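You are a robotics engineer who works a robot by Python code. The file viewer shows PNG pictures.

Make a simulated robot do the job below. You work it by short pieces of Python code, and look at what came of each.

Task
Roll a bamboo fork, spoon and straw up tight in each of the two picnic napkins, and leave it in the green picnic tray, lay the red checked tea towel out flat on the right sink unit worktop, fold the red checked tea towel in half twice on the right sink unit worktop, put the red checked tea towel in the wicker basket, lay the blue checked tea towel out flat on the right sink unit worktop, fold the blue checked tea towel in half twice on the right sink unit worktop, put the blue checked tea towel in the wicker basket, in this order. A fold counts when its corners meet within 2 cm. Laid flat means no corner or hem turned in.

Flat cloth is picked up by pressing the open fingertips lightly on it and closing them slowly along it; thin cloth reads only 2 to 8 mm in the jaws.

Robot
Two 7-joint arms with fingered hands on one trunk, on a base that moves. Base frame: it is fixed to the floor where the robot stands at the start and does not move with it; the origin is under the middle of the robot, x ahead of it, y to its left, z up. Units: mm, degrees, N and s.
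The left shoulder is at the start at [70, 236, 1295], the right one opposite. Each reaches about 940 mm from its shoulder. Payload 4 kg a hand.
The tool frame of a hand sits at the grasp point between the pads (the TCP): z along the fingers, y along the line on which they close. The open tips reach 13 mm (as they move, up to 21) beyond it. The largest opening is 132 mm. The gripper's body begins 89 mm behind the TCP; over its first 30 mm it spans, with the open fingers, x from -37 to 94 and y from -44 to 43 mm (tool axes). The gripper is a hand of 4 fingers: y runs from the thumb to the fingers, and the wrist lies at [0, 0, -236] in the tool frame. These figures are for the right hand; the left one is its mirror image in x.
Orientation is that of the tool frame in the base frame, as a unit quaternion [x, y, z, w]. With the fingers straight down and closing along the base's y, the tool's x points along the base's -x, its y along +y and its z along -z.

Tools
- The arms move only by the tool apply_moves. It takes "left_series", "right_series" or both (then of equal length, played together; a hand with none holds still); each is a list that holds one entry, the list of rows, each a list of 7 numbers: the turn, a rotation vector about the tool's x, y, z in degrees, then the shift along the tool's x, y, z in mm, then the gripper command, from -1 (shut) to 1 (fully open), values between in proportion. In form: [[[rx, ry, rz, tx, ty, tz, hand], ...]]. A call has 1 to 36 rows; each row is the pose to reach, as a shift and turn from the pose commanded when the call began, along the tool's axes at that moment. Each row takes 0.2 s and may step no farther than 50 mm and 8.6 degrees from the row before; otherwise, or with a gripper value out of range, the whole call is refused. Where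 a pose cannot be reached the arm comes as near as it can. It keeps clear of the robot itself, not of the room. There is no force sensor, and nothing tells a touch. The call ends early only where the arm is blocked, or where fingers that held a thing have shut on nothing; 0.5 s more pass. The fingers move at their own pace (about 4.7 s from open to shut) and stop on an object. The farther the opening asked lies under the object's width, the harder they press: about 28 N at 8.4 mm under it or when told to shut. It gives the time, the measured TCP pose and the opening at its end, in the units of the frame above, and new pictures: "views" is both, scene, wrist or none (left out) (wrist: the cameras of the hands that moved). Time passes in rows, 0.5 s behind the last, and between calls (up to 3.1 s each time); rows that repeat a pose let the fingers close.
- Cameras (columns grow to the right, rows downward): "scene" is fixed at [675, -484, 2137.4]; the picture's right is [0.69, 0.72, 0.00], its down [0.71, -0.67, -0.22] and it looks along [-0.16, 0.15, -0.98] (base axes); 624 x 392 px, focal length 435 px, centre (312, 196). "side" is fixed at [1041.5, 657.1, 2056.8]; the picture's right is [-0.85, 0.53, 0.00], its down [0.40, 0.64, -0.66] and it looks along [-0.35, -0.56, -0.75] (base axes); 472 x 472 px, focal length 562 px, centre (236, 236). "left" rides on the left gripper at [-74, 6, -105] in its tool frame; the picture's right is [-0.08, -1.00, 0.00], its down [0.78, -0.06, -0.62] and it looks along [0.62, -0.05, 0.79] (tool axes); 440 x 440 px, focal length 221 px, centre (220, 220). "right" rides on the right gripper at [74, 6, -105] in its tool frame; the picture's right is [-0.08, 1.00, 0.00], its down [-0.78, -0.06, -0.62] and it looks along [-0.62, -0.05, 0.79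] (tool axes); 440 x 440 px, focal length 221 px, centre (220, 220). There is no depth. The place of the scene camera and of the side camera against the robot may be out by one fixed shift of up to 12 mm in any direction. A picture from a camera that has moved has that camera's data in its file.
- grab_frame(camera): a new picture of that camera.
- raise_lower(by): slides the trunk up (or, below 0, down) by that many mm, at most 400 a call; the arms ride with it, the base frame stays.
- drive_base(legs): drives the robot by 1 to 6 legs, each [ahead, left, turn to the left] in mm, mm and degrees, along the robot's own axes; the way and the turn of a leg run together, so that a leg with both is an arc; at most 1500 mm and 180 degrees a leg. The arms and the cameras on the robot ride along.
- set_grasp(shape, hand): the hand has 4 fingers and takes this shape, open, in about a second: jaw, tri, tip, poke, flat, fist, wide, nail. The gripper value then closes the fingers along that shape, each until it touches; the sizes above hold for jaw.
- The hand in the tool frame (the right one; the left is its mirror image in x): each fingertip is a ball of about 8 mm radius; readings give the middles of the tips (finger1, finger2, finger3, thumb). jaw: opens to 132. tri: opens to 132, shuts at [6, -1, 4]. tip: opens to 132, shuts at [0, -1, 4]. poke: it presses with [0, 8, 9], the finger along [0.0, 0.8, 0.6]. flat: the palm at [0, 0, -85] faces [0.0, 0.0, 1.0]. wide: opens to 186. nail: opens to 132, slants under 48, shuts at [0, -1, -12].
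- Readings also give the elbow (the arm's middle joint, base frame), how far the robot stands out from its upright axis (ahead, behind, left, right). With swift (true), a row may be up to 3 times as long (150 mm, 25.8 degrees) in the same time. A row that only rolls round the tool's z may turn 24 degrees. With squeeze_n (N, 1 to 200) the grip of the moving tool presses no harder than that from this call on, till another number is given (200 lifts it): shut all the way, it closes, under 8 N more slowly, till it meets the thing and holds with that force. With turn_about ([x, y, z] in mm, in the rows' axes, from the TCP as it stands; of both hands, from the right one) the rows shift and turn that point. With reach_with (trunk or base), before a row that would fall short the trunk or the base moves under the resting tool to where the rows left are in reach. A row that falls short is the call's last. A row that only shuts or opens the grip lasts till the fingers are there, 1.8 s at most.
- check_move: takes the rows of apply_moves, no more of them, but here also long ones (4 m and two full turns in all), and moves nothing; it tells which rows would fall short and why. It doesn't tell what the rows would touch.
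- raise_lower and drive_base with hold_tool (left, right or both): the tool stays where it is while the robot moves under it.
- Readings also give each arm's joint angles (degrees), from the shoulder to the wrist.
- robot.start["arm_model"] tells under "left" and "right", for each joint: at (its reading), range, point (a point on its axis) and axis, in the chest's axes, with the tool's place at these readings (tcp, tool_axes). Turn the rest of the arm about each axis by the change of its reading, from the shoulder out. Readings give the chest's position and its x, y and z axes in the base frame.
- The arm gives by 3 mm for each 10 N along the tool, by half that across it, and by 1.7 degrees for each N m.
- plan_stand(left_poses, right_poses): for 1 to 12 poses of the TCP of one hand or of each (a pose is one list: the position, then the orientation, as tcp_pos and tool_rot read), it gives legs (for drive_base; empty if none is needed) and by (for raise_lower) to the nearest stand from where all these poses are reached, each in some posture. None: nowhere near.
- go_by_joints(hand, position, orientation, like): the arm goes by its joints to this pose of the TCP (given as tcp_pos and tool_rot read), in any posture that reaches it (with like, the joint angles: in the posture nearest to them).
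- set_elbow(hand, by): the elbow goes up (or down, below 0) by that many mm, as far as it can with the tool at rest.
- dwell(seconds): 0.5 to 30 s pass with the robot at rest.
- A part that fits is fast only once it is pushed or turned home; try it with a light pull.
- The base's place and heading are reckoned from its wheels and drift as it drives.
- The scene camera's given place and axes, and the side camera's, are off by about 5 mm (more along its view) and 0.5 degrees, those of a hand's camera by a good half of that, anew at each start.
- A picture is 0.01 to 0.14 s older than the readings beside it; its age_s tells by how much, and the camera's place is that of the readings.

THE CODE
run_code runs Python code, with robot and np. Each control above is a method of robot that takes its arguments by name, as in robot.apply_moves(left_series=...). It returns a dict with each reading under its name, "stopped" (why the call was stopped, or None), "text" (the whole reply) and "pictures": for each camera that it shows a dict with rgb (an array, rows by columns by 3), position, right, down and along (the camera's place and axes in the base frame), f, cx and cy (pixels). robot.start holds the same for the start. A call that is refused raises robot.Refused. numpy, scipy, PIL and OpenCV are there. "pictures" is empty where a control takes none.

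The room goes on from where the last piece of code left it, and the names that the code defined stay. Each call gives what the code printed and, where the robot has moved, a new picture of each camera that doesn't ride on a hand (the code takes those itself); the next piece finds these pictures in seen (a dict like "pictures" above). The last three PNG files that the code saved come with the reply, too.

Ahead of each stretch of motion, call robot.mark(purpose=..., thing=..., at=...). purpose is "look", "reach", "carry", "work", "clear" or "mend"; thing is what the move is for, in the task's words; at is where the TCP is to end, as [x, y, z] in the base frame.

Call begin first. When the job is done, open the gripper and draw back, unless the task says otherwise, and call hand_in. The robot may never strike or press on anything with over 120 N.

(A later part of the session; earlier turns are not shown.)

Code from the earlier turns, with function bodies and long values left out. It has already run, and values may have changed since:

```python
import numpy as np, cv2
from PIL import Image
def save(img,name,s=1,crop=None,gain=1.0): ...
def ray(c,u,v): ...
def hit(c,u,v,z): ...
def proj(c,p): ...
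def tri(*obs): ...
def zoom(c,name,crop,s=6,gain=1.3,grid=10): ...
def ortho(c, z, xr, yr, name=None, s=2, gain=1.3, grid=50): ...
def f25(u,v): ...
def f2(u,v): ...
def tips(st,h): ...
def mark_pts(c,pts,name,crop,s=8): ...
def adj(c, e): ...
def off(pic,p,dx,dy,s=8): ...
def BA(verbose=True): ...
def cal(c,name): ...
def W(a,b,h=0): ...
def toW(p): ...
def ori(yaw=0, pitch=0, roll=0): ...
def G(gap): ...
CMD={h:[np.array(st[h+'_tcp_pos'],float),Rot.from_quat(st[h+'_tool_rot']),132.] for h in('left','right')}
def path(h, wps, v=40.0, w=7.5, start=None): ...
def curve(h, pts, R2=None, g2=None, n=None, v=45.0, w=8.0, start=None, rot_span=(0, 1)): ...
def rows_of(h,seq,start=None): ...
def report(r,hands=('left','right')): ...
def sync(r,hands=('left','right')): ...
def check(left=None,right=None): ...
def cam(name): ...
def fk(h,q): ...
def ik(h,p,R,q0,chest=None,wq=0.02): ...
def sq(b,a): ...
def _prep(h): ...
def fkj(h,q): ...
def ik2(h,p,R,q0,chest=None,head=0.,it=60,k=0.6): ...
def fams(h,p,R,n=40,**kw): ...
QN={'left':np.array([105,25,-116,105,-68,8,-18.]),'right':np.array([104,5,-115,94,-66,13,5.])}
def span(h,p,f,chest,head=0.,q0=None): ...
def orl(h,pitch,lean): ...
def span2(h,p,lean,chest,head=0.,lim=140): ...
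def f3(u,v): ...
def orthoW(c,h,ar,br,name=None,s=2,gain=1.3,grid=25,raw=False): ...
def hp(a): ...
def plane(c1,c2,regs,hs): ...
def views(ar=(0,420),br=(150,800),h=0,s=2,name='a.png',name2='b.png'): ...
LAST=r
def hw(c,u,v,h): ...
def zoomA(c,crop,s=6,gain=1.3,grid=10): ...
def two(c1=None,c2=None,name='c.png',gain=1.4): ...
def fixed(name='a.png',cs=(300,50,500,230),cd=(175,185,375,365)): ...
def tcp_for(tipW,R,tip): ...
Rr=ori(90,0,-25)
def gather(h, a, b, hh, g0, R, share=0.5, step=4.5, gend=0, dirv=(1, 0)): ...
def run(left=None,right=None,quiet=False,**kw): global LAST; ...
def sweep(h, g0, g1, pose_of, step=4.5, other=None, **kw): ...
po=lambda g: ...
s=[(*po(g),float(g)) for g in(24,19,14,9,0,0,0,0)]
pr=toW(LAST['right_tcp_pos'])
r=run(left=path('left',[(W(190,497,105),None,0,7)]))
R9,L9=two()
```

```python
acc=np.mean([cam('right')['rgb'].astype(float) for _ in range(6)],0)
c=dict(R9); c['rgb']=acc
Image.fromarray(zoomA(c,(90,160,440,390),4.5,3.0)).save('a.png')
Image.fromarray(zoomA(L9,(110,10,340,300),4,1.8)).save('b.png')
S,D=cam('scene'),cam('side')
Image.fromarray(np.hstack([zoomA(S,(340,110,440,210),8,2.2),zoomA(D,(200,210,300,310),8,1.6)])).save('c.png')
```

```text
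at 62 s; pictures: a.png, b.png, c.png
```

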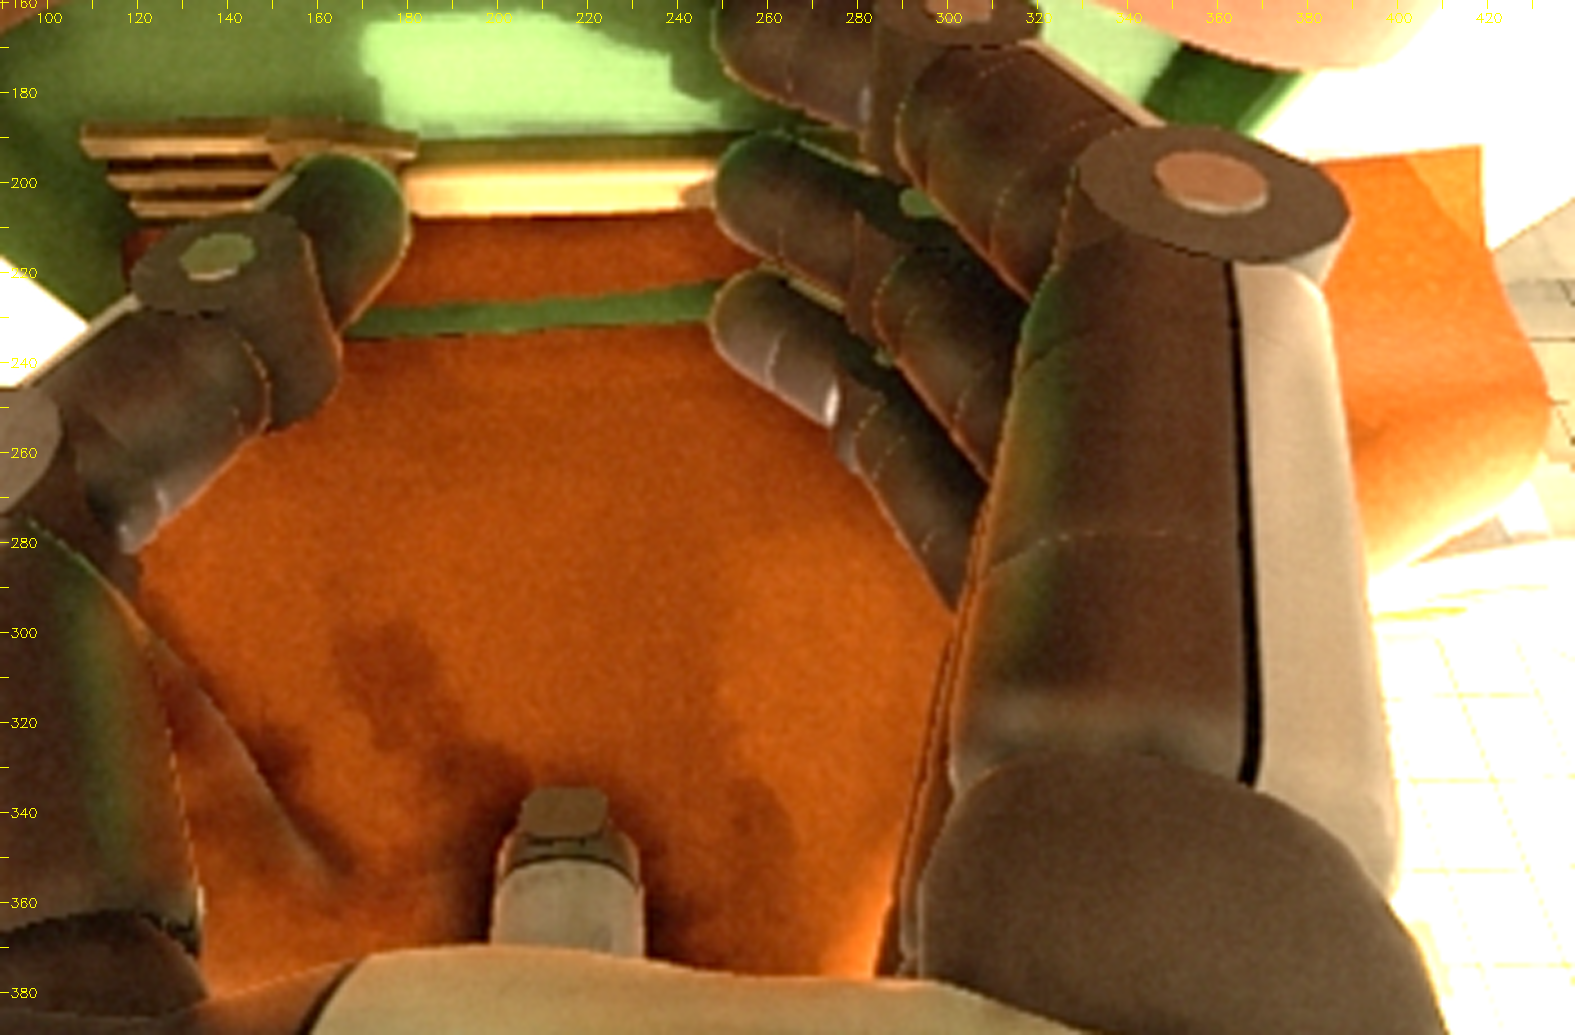

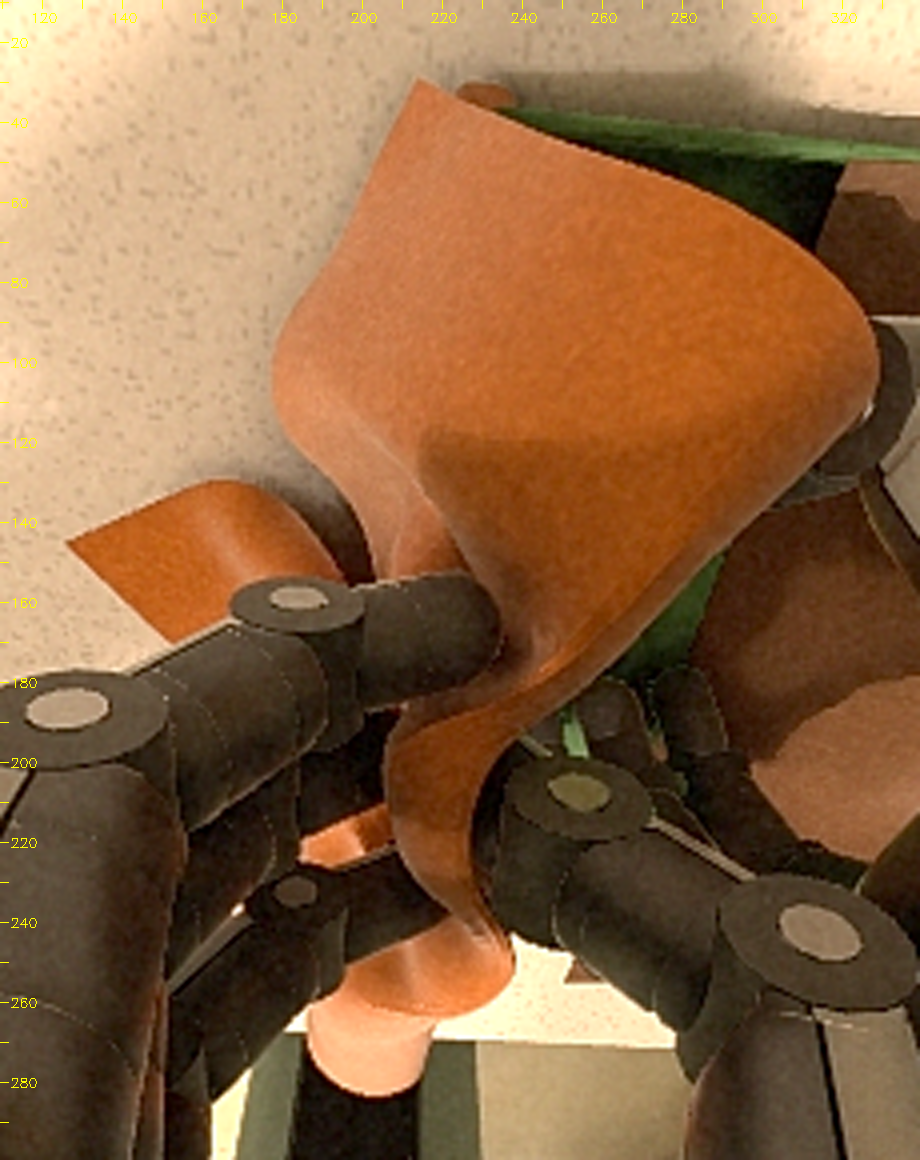

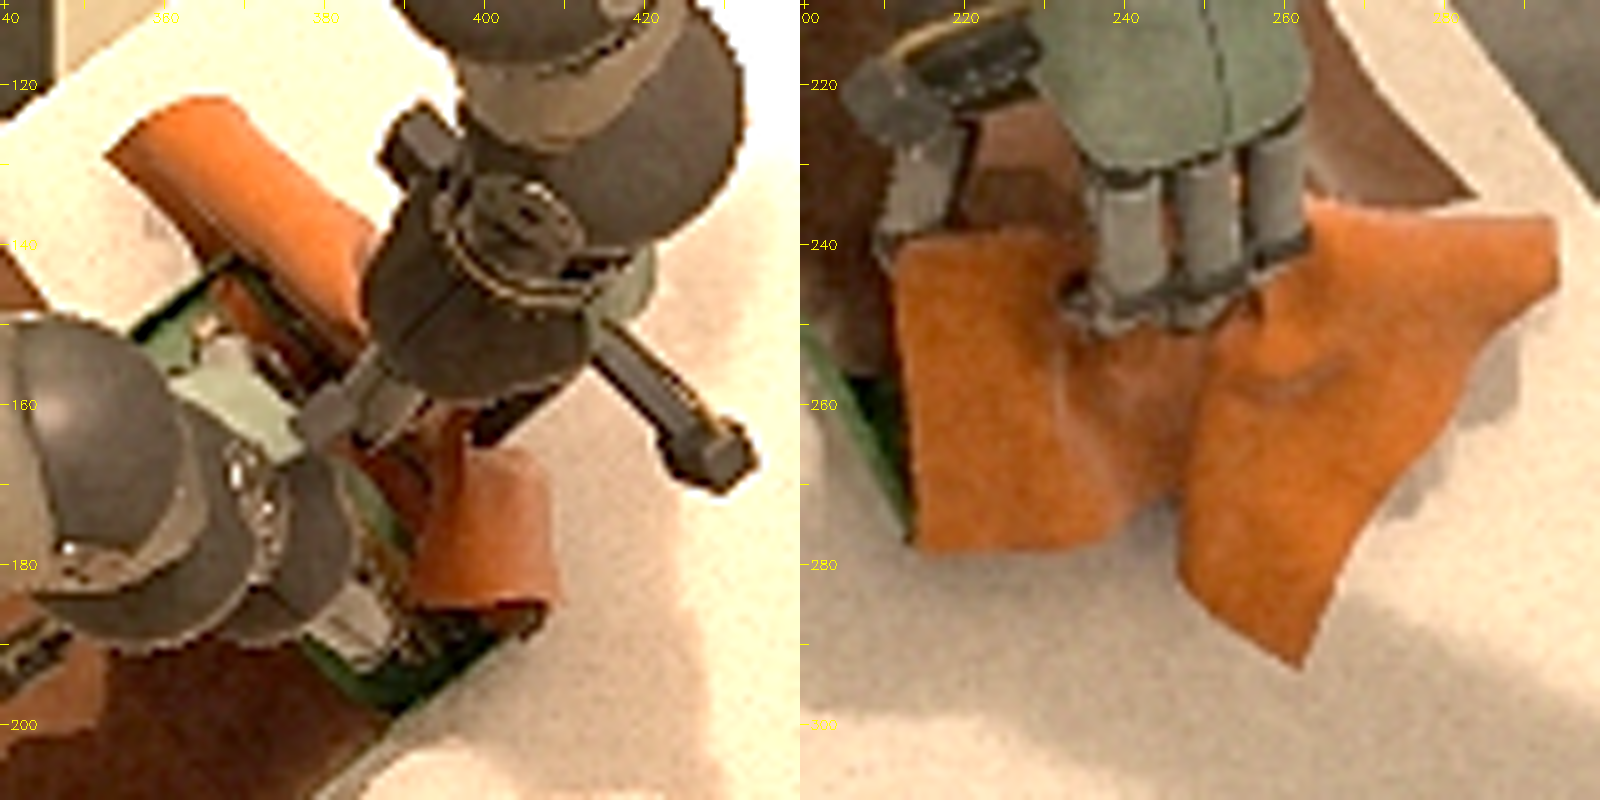

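```python
r=run(left=path('left',[(W(190,510,101),None,0,2),(W(190,530,95),None,0,3),(W(190,545,92),None,0,4)]),squeeze_n=20); R9,L9=two(gain=1.8); fixed(); report(r,['right'])
```

```text
left W [189.4 545.8  91.2] err [-0.6  0.8 -0.8] rot err [ 0.2  0.2 -0. ] gap 0.0 jaw
   tips [[-22.7, -5.2, 0.6], [-0.4, 13.4, 7.7], [22.7, -3.7, 1.0], [-0.4, -0.6, -0.4]] tip h [90.5 83.4 90.3 91.6]
   q [110.1, -3.3, -120.5, 73.7, -64.5, 28.0, -107.8] elbow [400.0, 188.9, 1400.0]
t 65.2 chest [3.9, -1.5, 1295.6] stopped None
right W [185.9 450.5  31.5] err [-0.5 -0.1  5.2] rot err [0.2 0.1 0.1] gap 39.4 jaw
   tips [[22.7, 28.3, 5.5], [-0.3, 28.3, 5.2], [-23.3, 28.0, 5.5], [-0.5, -30.6, 3.9]] tip h [16.9 26.9 36.3 28.2]
   q [99.3, 41.7, -116.3, 98.2, -46.4, 15.2, -24.7] elbow [347.0, -445.0, 1327.0]
t 65.2 chest [3.9, -1.5, 1295.6] stopped None
at 65 s; pictures: scene, side, c.png, a.png
```

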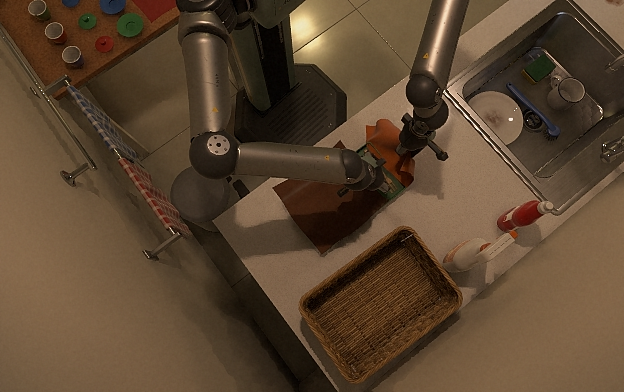

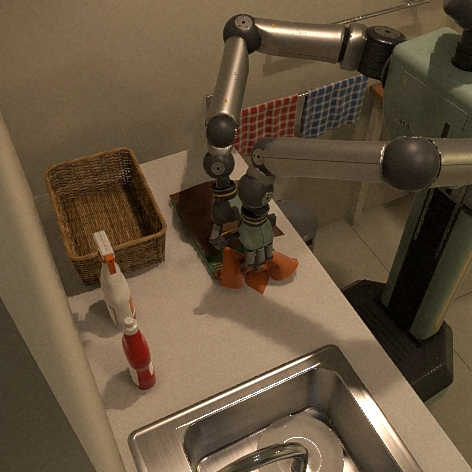

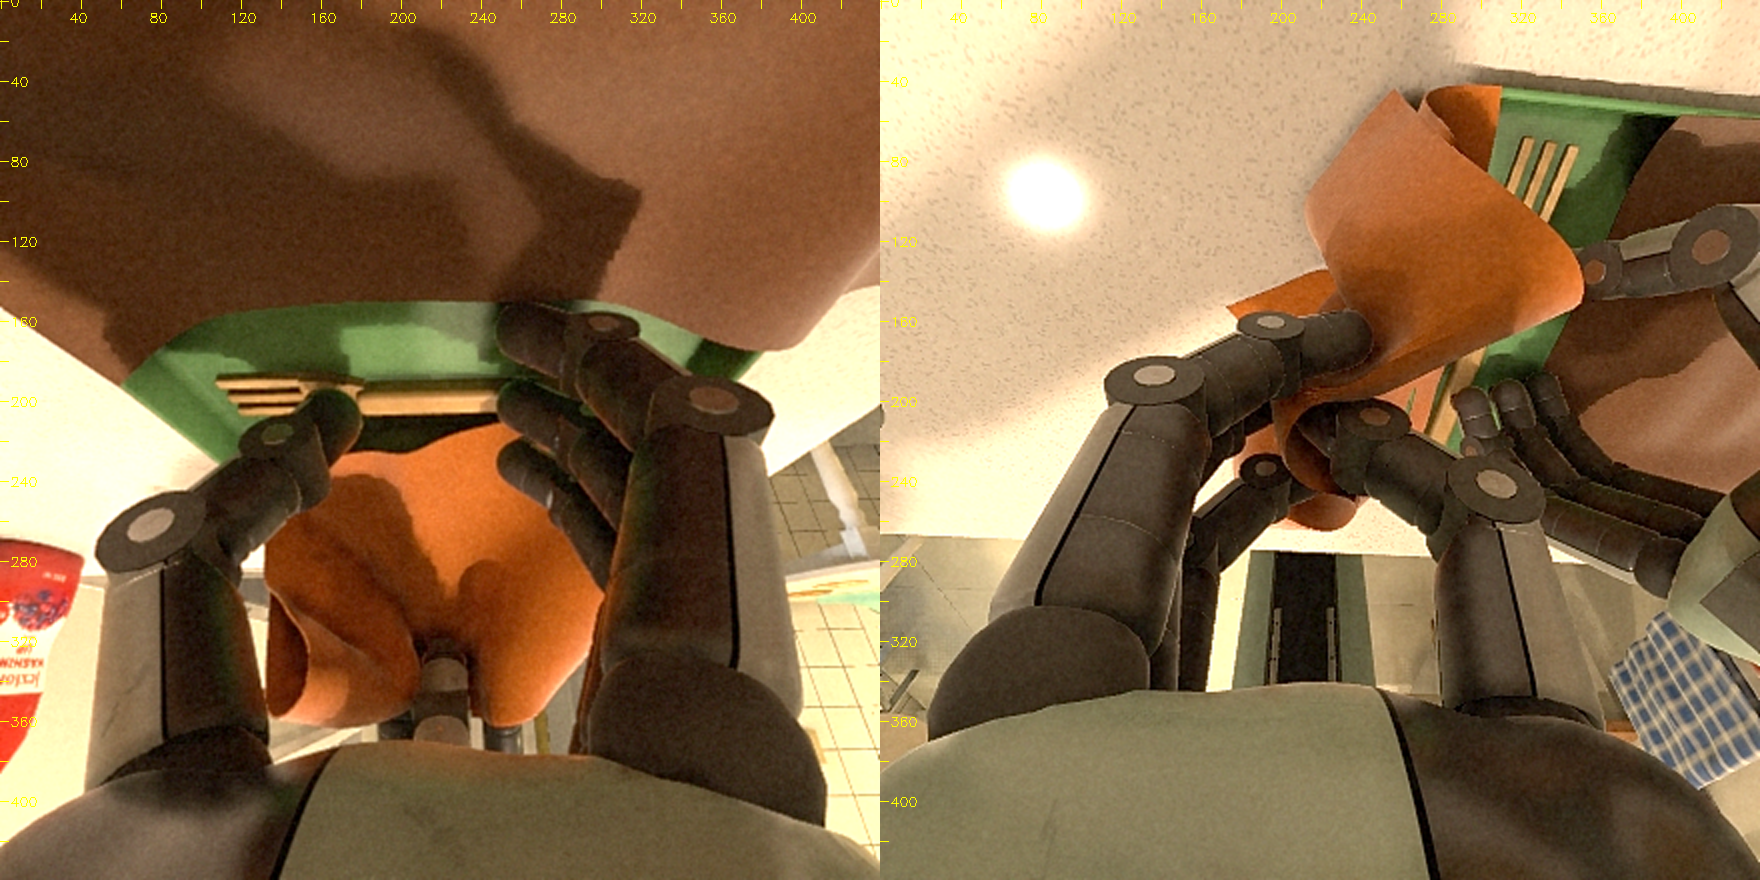

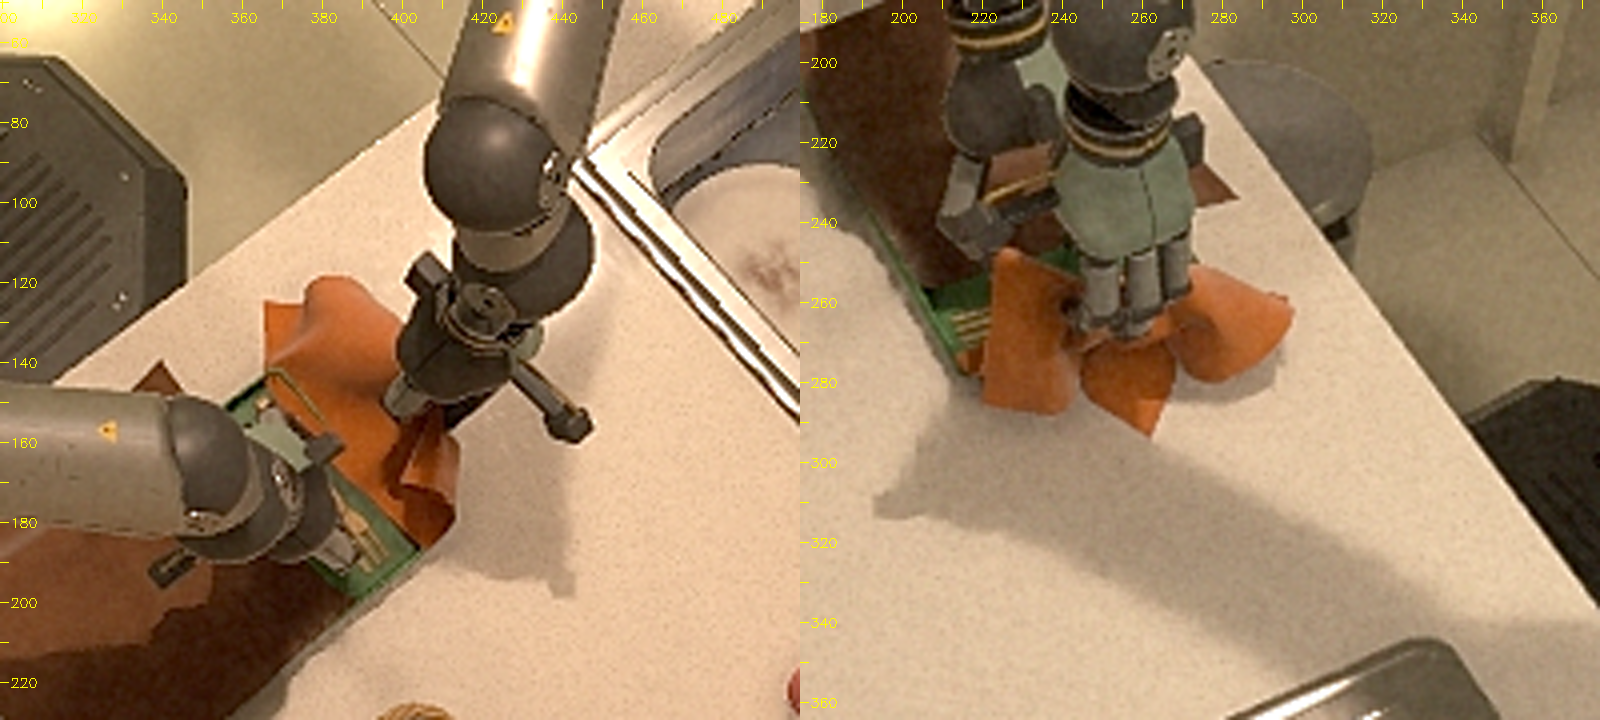

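```python
r=run(left=path('left',[(W(198,558,110),None,0,6)])); R9,L9=two(gain=1.8); fixed();
```

```text
left W [198.  559.  109.7] err [-0.   1.  -0.3] rot err [ 0.2  0.2 -0. ] gap 0.0 jaw
   tips [[-22.7, -5.2, 0.6], [-0.4, 13.4, 7.7], [22.7, -3.7, 1.0], [-0.4, -0.6, -0.4]] tip h [109.  101.9 108.8 110.1]
   q [112.0, -2.2, -120.8, 73.0, -65.4, 30.1, -109.9] elbow [397.0, 195.1, 1410.0]
t 66.8 chest [4.3, -1.4, 1295.6] stopped None
at 68 s; pictures: scene, side, c.png, a.png
```

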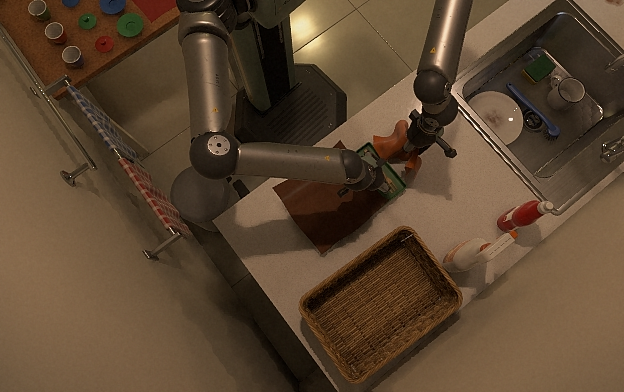

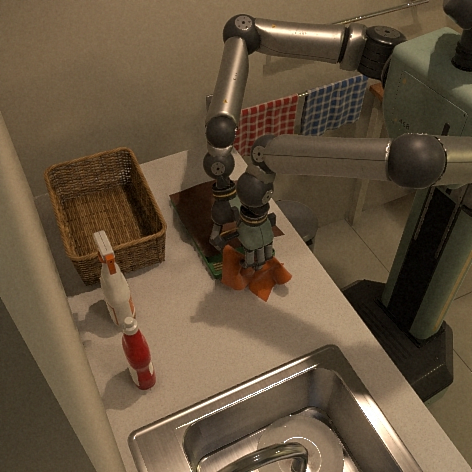

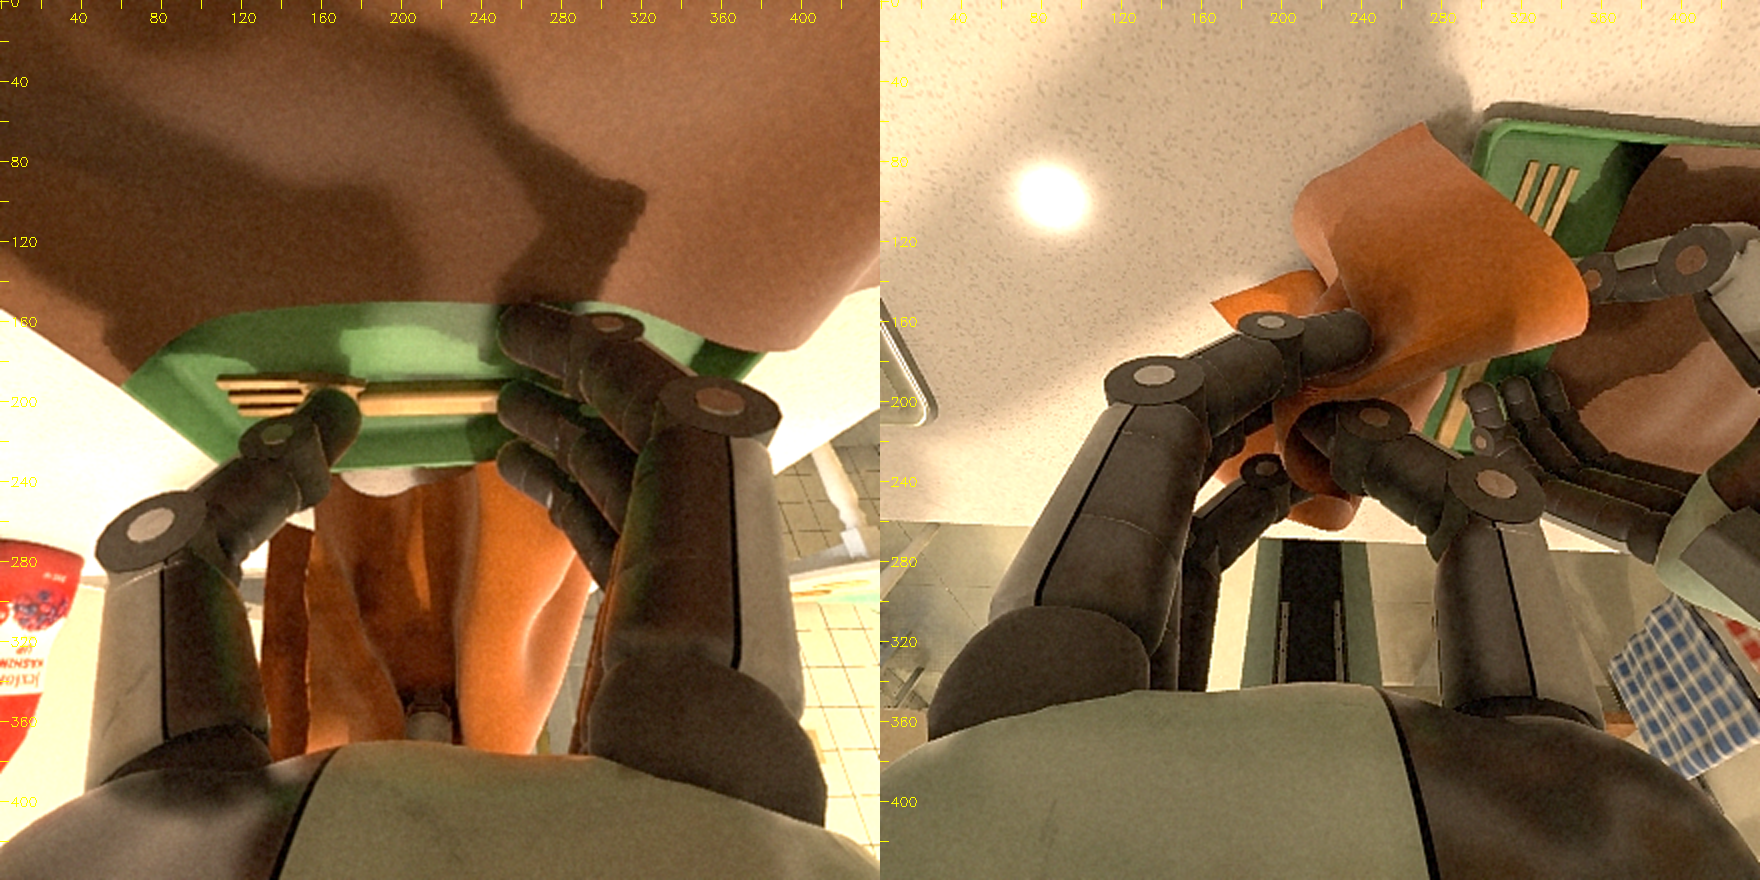

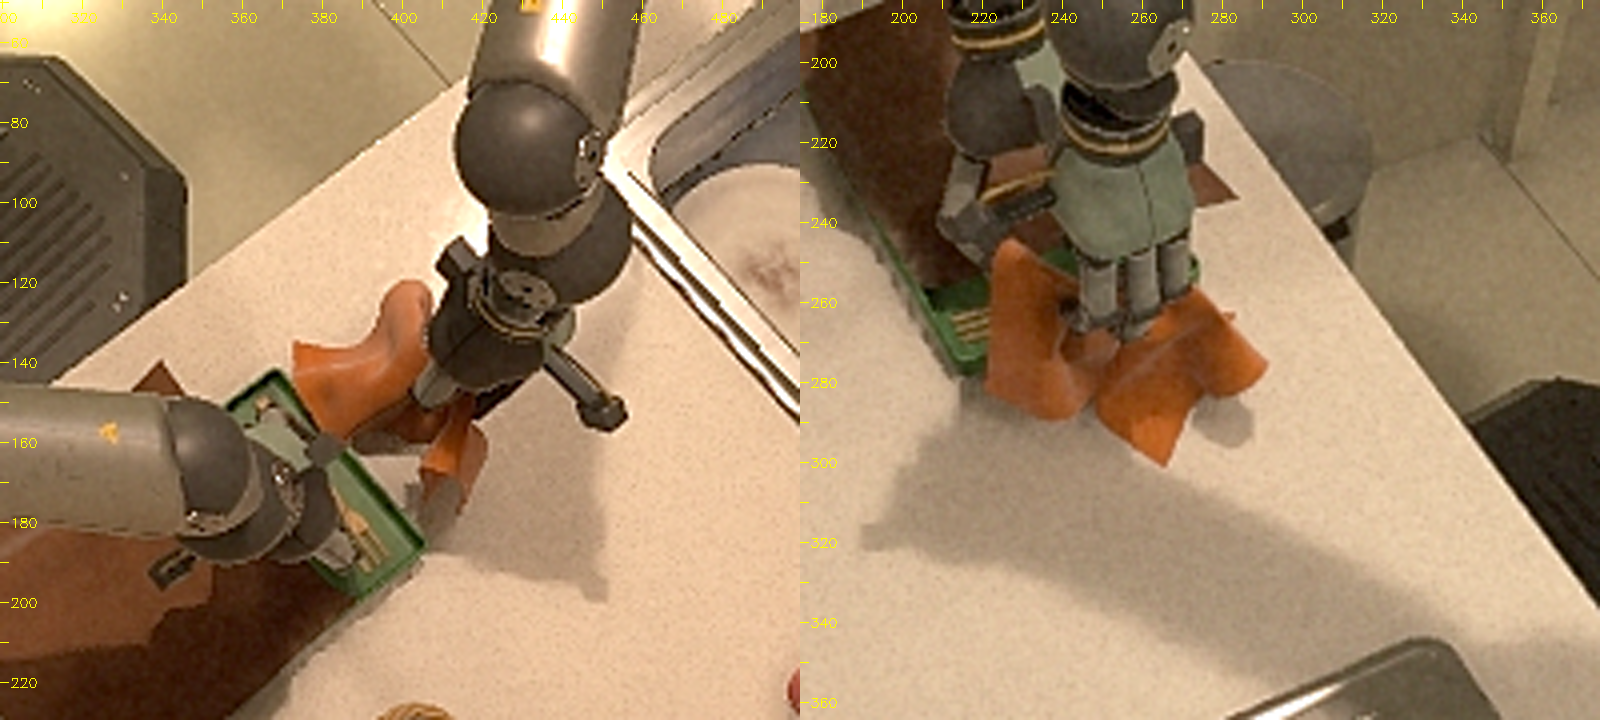

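```python
S,D=cal(cam('scene'),'scene'),cal(cam('side'),'side'); Lc=cal(L9,'left'); Rc=cal(R9,'right')
def tw(*obs):
    p,e=tri(*obs); return toW(p).round(),e
print('far-left',tw((D,221,285),(Lc,272,61)))
print('near-left',tw((D,265.5,301),(Lc,165,150)))
print('near-right',hw(S,373,135,0), 'ridge far',tw((D,225.5,244),(Lc,352,160)))
print('corner right cam',tw((Rc,135,261),(D,221,285)),tw((Rc,155,265),(S,414,178)))
Image.fromarray(np.hstack([zoomA(S,(355,105,455,205),8,2.0),zoomA(D,(205,220,305,320),8,1.6)])).save('a.png')
Image.fromarray(np.hstack([zoomA(R9,(110,210,310,390),4,2.0),zoomA(L9,(150,50,370,230),4,1.6)])).save('b.png')
```

```text
far-left (array([265., 523.,   7.]), [1.7, 1.7])
near-left (array([185., 612.,   2.]), [1.1, 1.1])
near-right [ 85.9 527.7   0. ] ridge far (array([246., 518., 150.]), [0.2, 0.2])
corner right cam (array([272., 541.,  33.]), [1.5, 1.5]) (array([257., 527.,  39.]), [7.8, 7.8])
at 71 s; pictures: a.png, b.png
```

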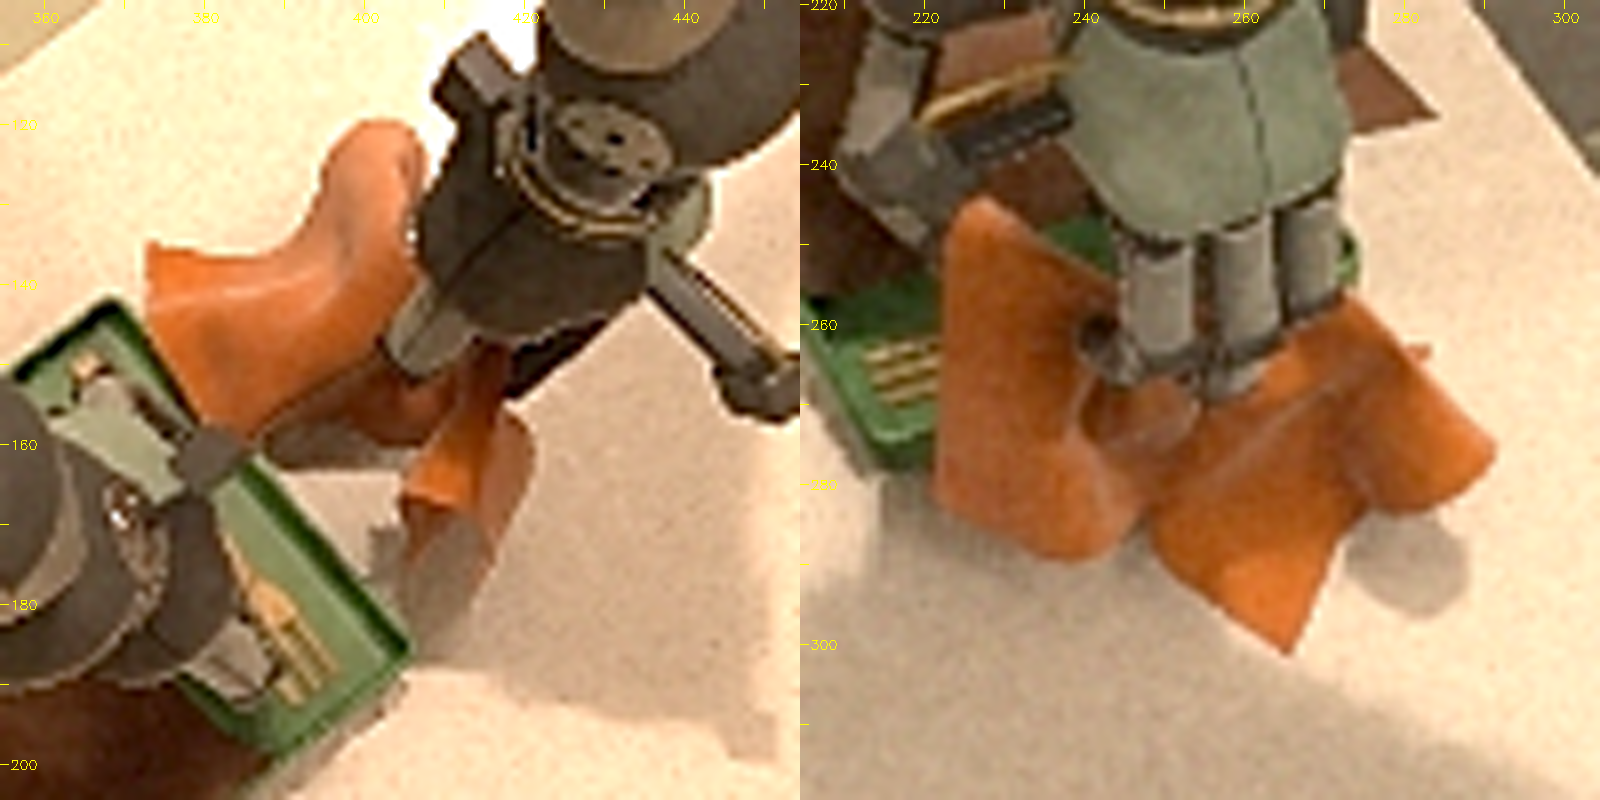

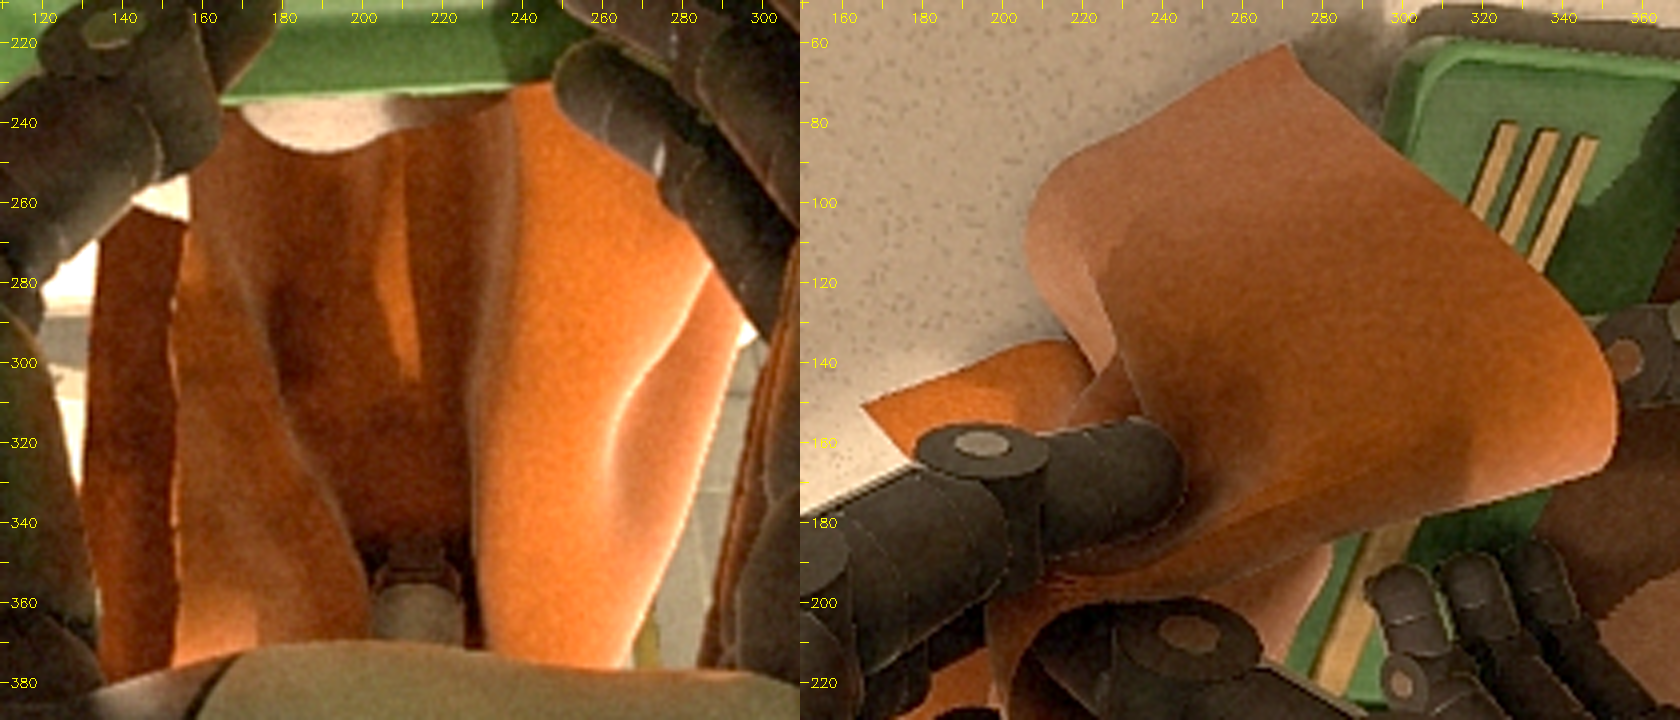

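```python
sl=curve('left',[W(300,570,110),W(435,585,55)],ori(0,-30),0,n=14)
check(left=sl)
robot.mark(purpose='carry',thing='orange picnic napkin',at=W(435,585,55).tolist())
p=toW(CMD['right'][0])
sr=path('right',[(W(p[0],p[1]-28,p[2]+1.5),None,None,8)])
r=run(left=sl,right=sr); R9,L9=two(gain=1.5); S,D=views((0,560),(100,820),s=1.8)
```

```text
every row is in reach
left fingertips at the last pose, as now bent (base frame): [[842.0, -27.0, 976.0], [828.0, -7.0, 958.0], [803.0, -22.0, 952.0], [822.0, -21.0, 965.0]]
left W [436.8 584.3  55. ] err [ 1.8 -0.7  0. ] rot err [ 0.1  0.2 -0.1] gap 0.0 jaw
   tips [[-22.7, -5.2, 0.6], [-0.4, 13.4, 7.7], [22.7, -3.7, 1.0], [-0.4, -0.6, -0.4]] tip h [65.8 48.5 42.8 55.5]
   q [88.8, -20.0, -145.0, 16.3, -42.1, 27.5, -121.5] elbow [389.9, 99.9, 1261.9]
right W [185.6 423.9  31.3] err [-0.8  1.4  3.5] rot err [ 0.2 -0.2  0. ] gap 40.0 jaw
   tips [[23.1, 28.4, 6.4], [-0.3, 28.3, 5.2], [-23.3, 28.0, 5.5], [-0.5, -30.6, 3.9]] tip h [15.6 26.6 36.2 28.1]
   q [99.9, 45.3, -116.9, 99.0, -47.0, 16.1, -27.5] elbow [333.2, -462.9, 1326.0]
t 74.8 chest [4.6, -1.1, 1294.9] stopped None
at 75 s; pictures: scene, side, c.png, a.png, b.png
```

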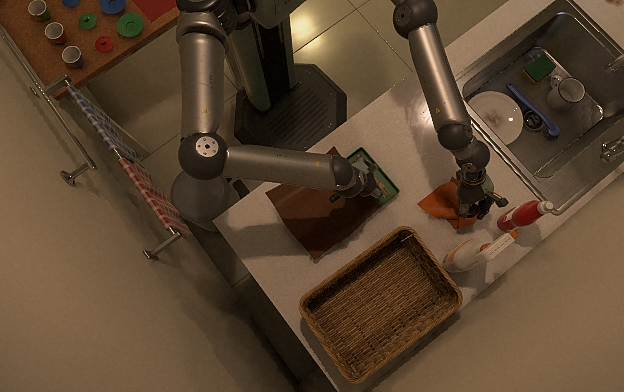

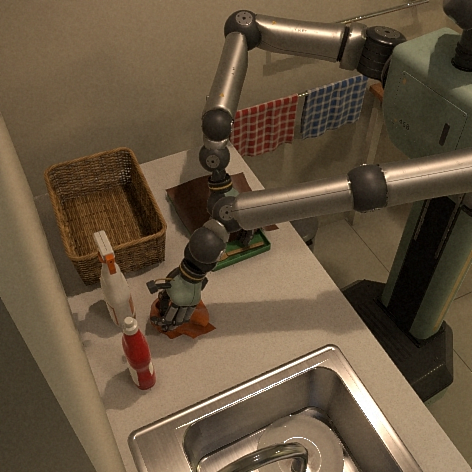

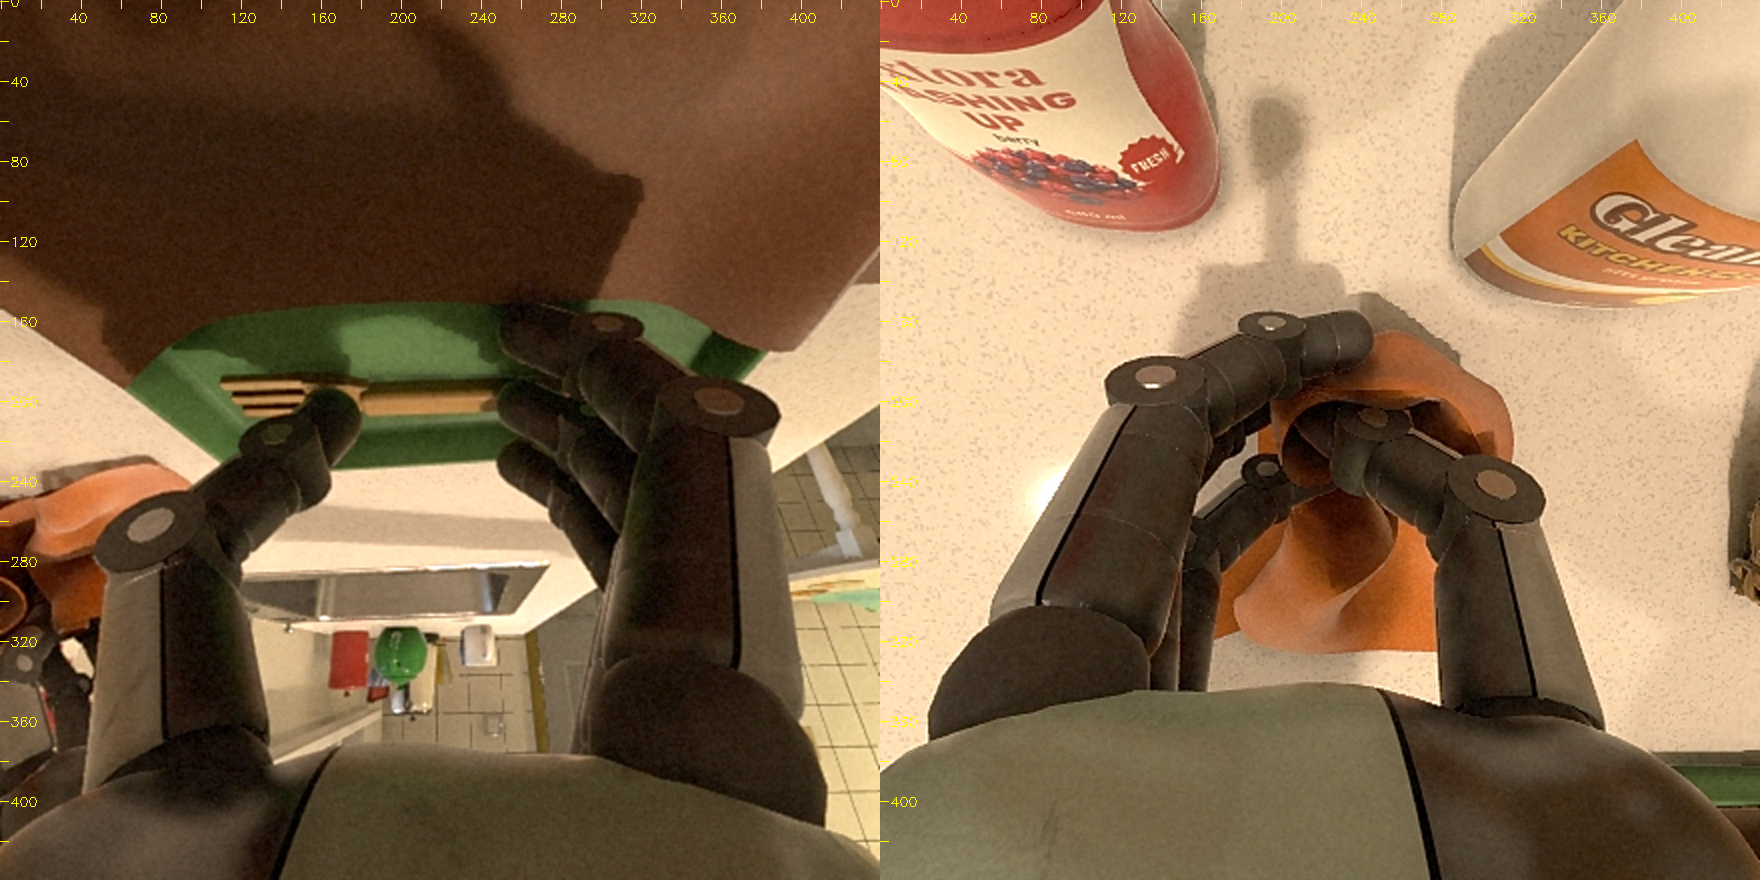

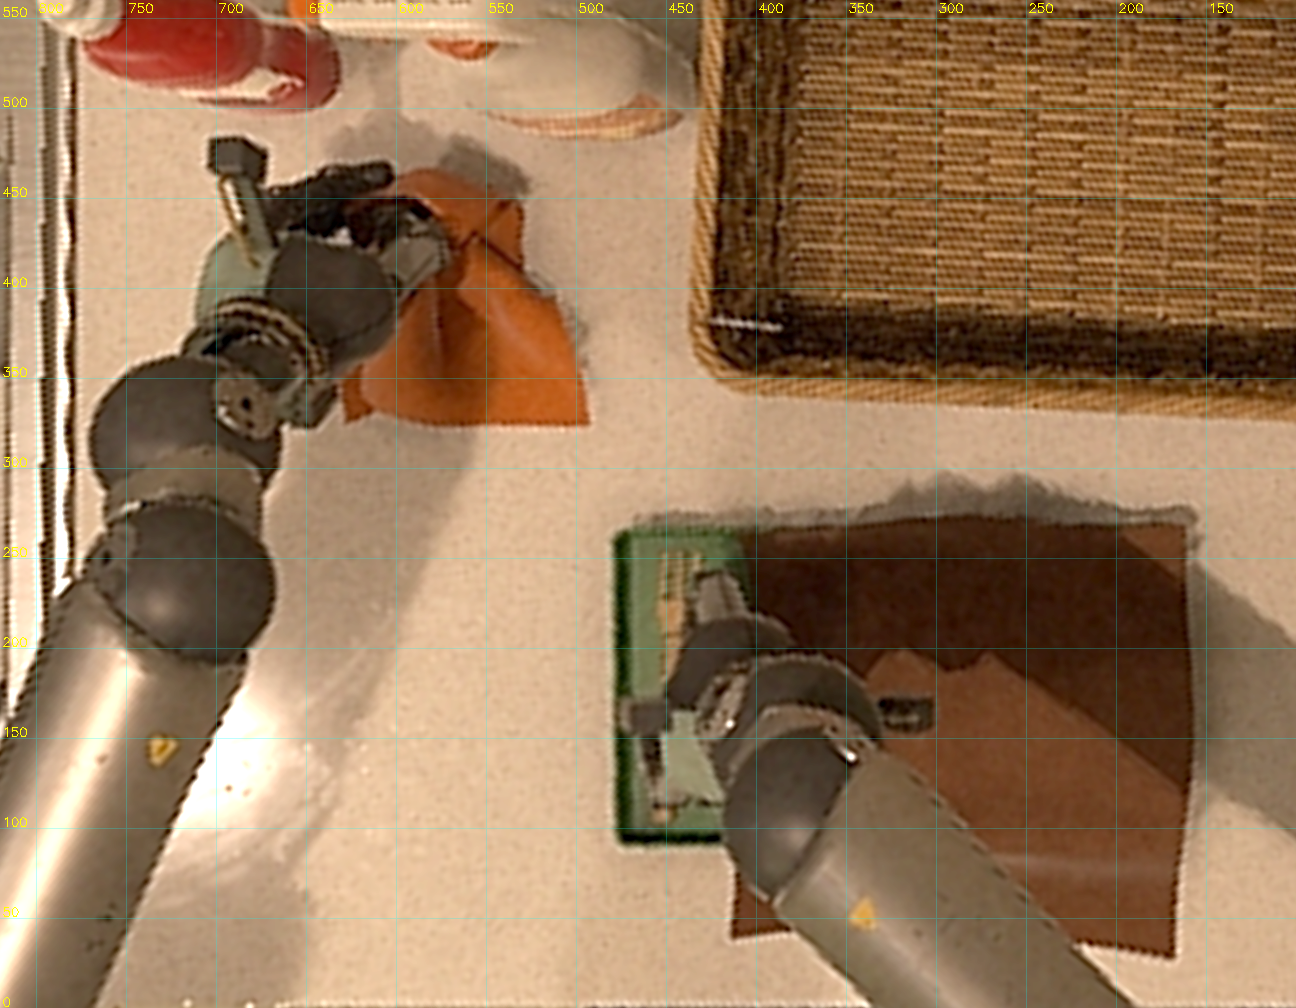

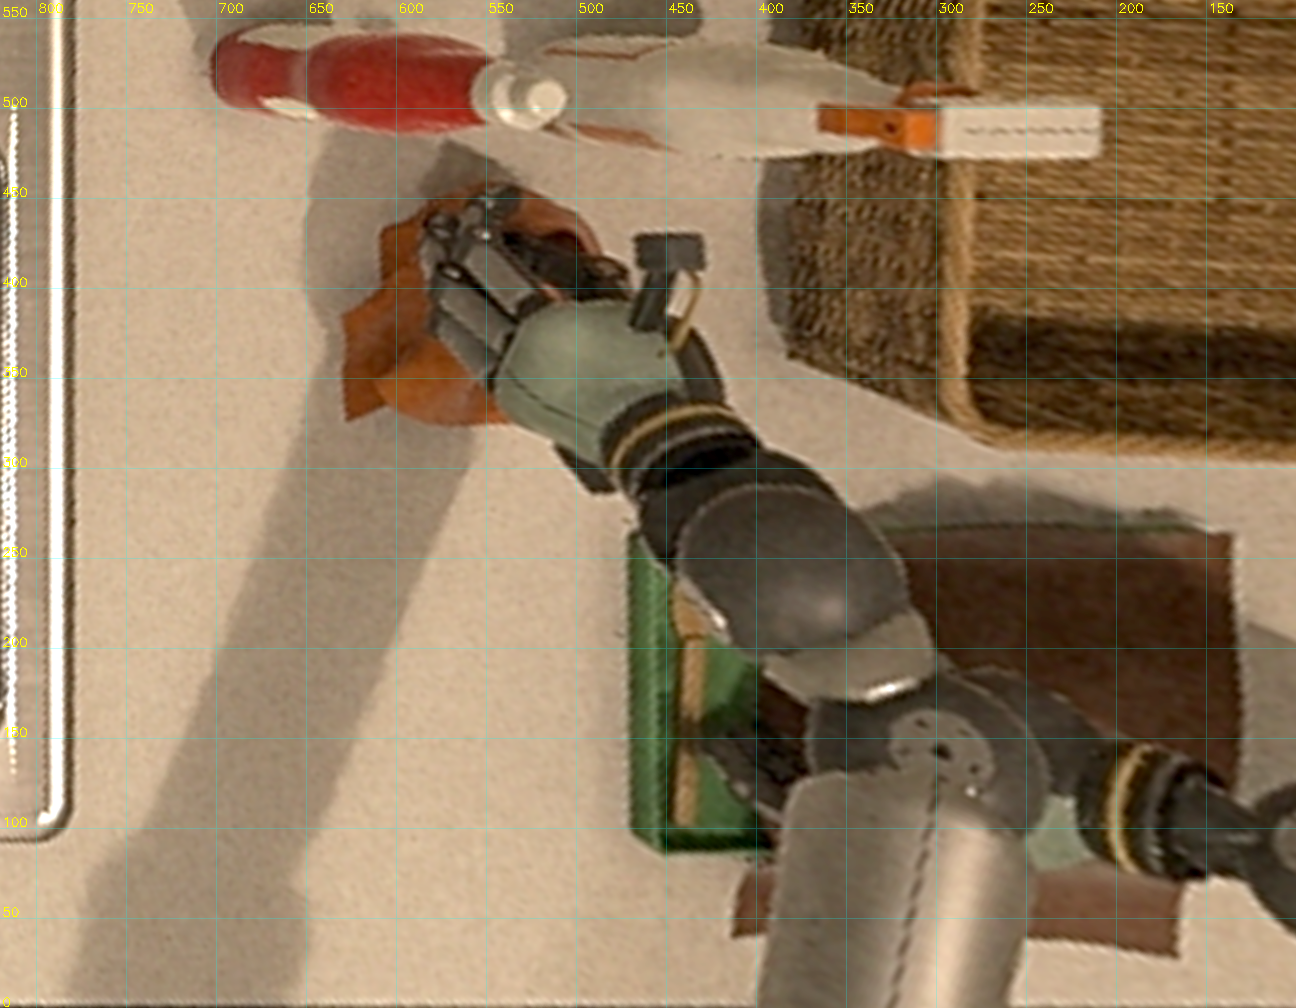

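```python
robot.mark(purpose='clear',thing='orange picnic napkin',at=W(370,585,130).tolist())
sl=path('left',[(W(428,585,45),None,30,3),(None,None,60,4),(W(405,585,110),None,60,3)])
p=toW(CMD['right'][0])
sr=path('right',[(W(p[0],p[1],p[2]+15),None,None,2),(W(p[0]-5,p[1]-5,80),None,None,2)])
r=run(left=sl,right=sr,quiet=True)
for h,b in(('left',378),('right',203)):
    for a,pit in((70,-25),(35,-25),(40,0)):
        q,e,pp,m=ik2(h,W(a,b,20),ori(90,pit),QN[h]); print(h,a,pit,q.round(),round(e,1),round(m),pp[3].round())
    q,e,pp,m=ik2(h,W(170,b,230),ori(90,0),QN[h]); print(h,'up',q.round(),round(e,1),round(m),pp[3].round())
S,D=views((0,560),(100,820),s=1.8)
```

```text
left 70 -25 [  96.  -23. -109.   88.  -75.  -17.   16.] 0.0 0 [ 380.   73. 1320.]
left 35 -25 [  91.  -23. -105.   91.  -83.  -23.   20.] 0.0 0 [ 380.   72. 1296.]
left 40 0 [  98.  -21. -110.   77.  -70.   13.    4.] 0.0 2 [ 383.   82. 1331.]
left up [ 126.  -23. -121.   59.  -65.   53.  -10.] 39.4 0 [ 330.   75. 1467.]
right 70 -25 [  88.   85. -107.  136.  -60.  -33.  -42.] 0.0 8 [ 129. -579. 1286.]
right 35 -25 [  86.   90. -107.  142.  -60.  -36.  -42.] 0.0 2 [ 102. -583. 1286.]
right 40 0 [ 103.   73. -116.  124.  -76.   -4.  -34.] 0.0 8 [ 202. -559. 1313.]
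right up [ 138.   49. -134.   98.  -82.   29.  -46.] 0.0 2 [ 251. -482. 1465.]
at 78 s; pictures: scene, side, a.png, b.png
```

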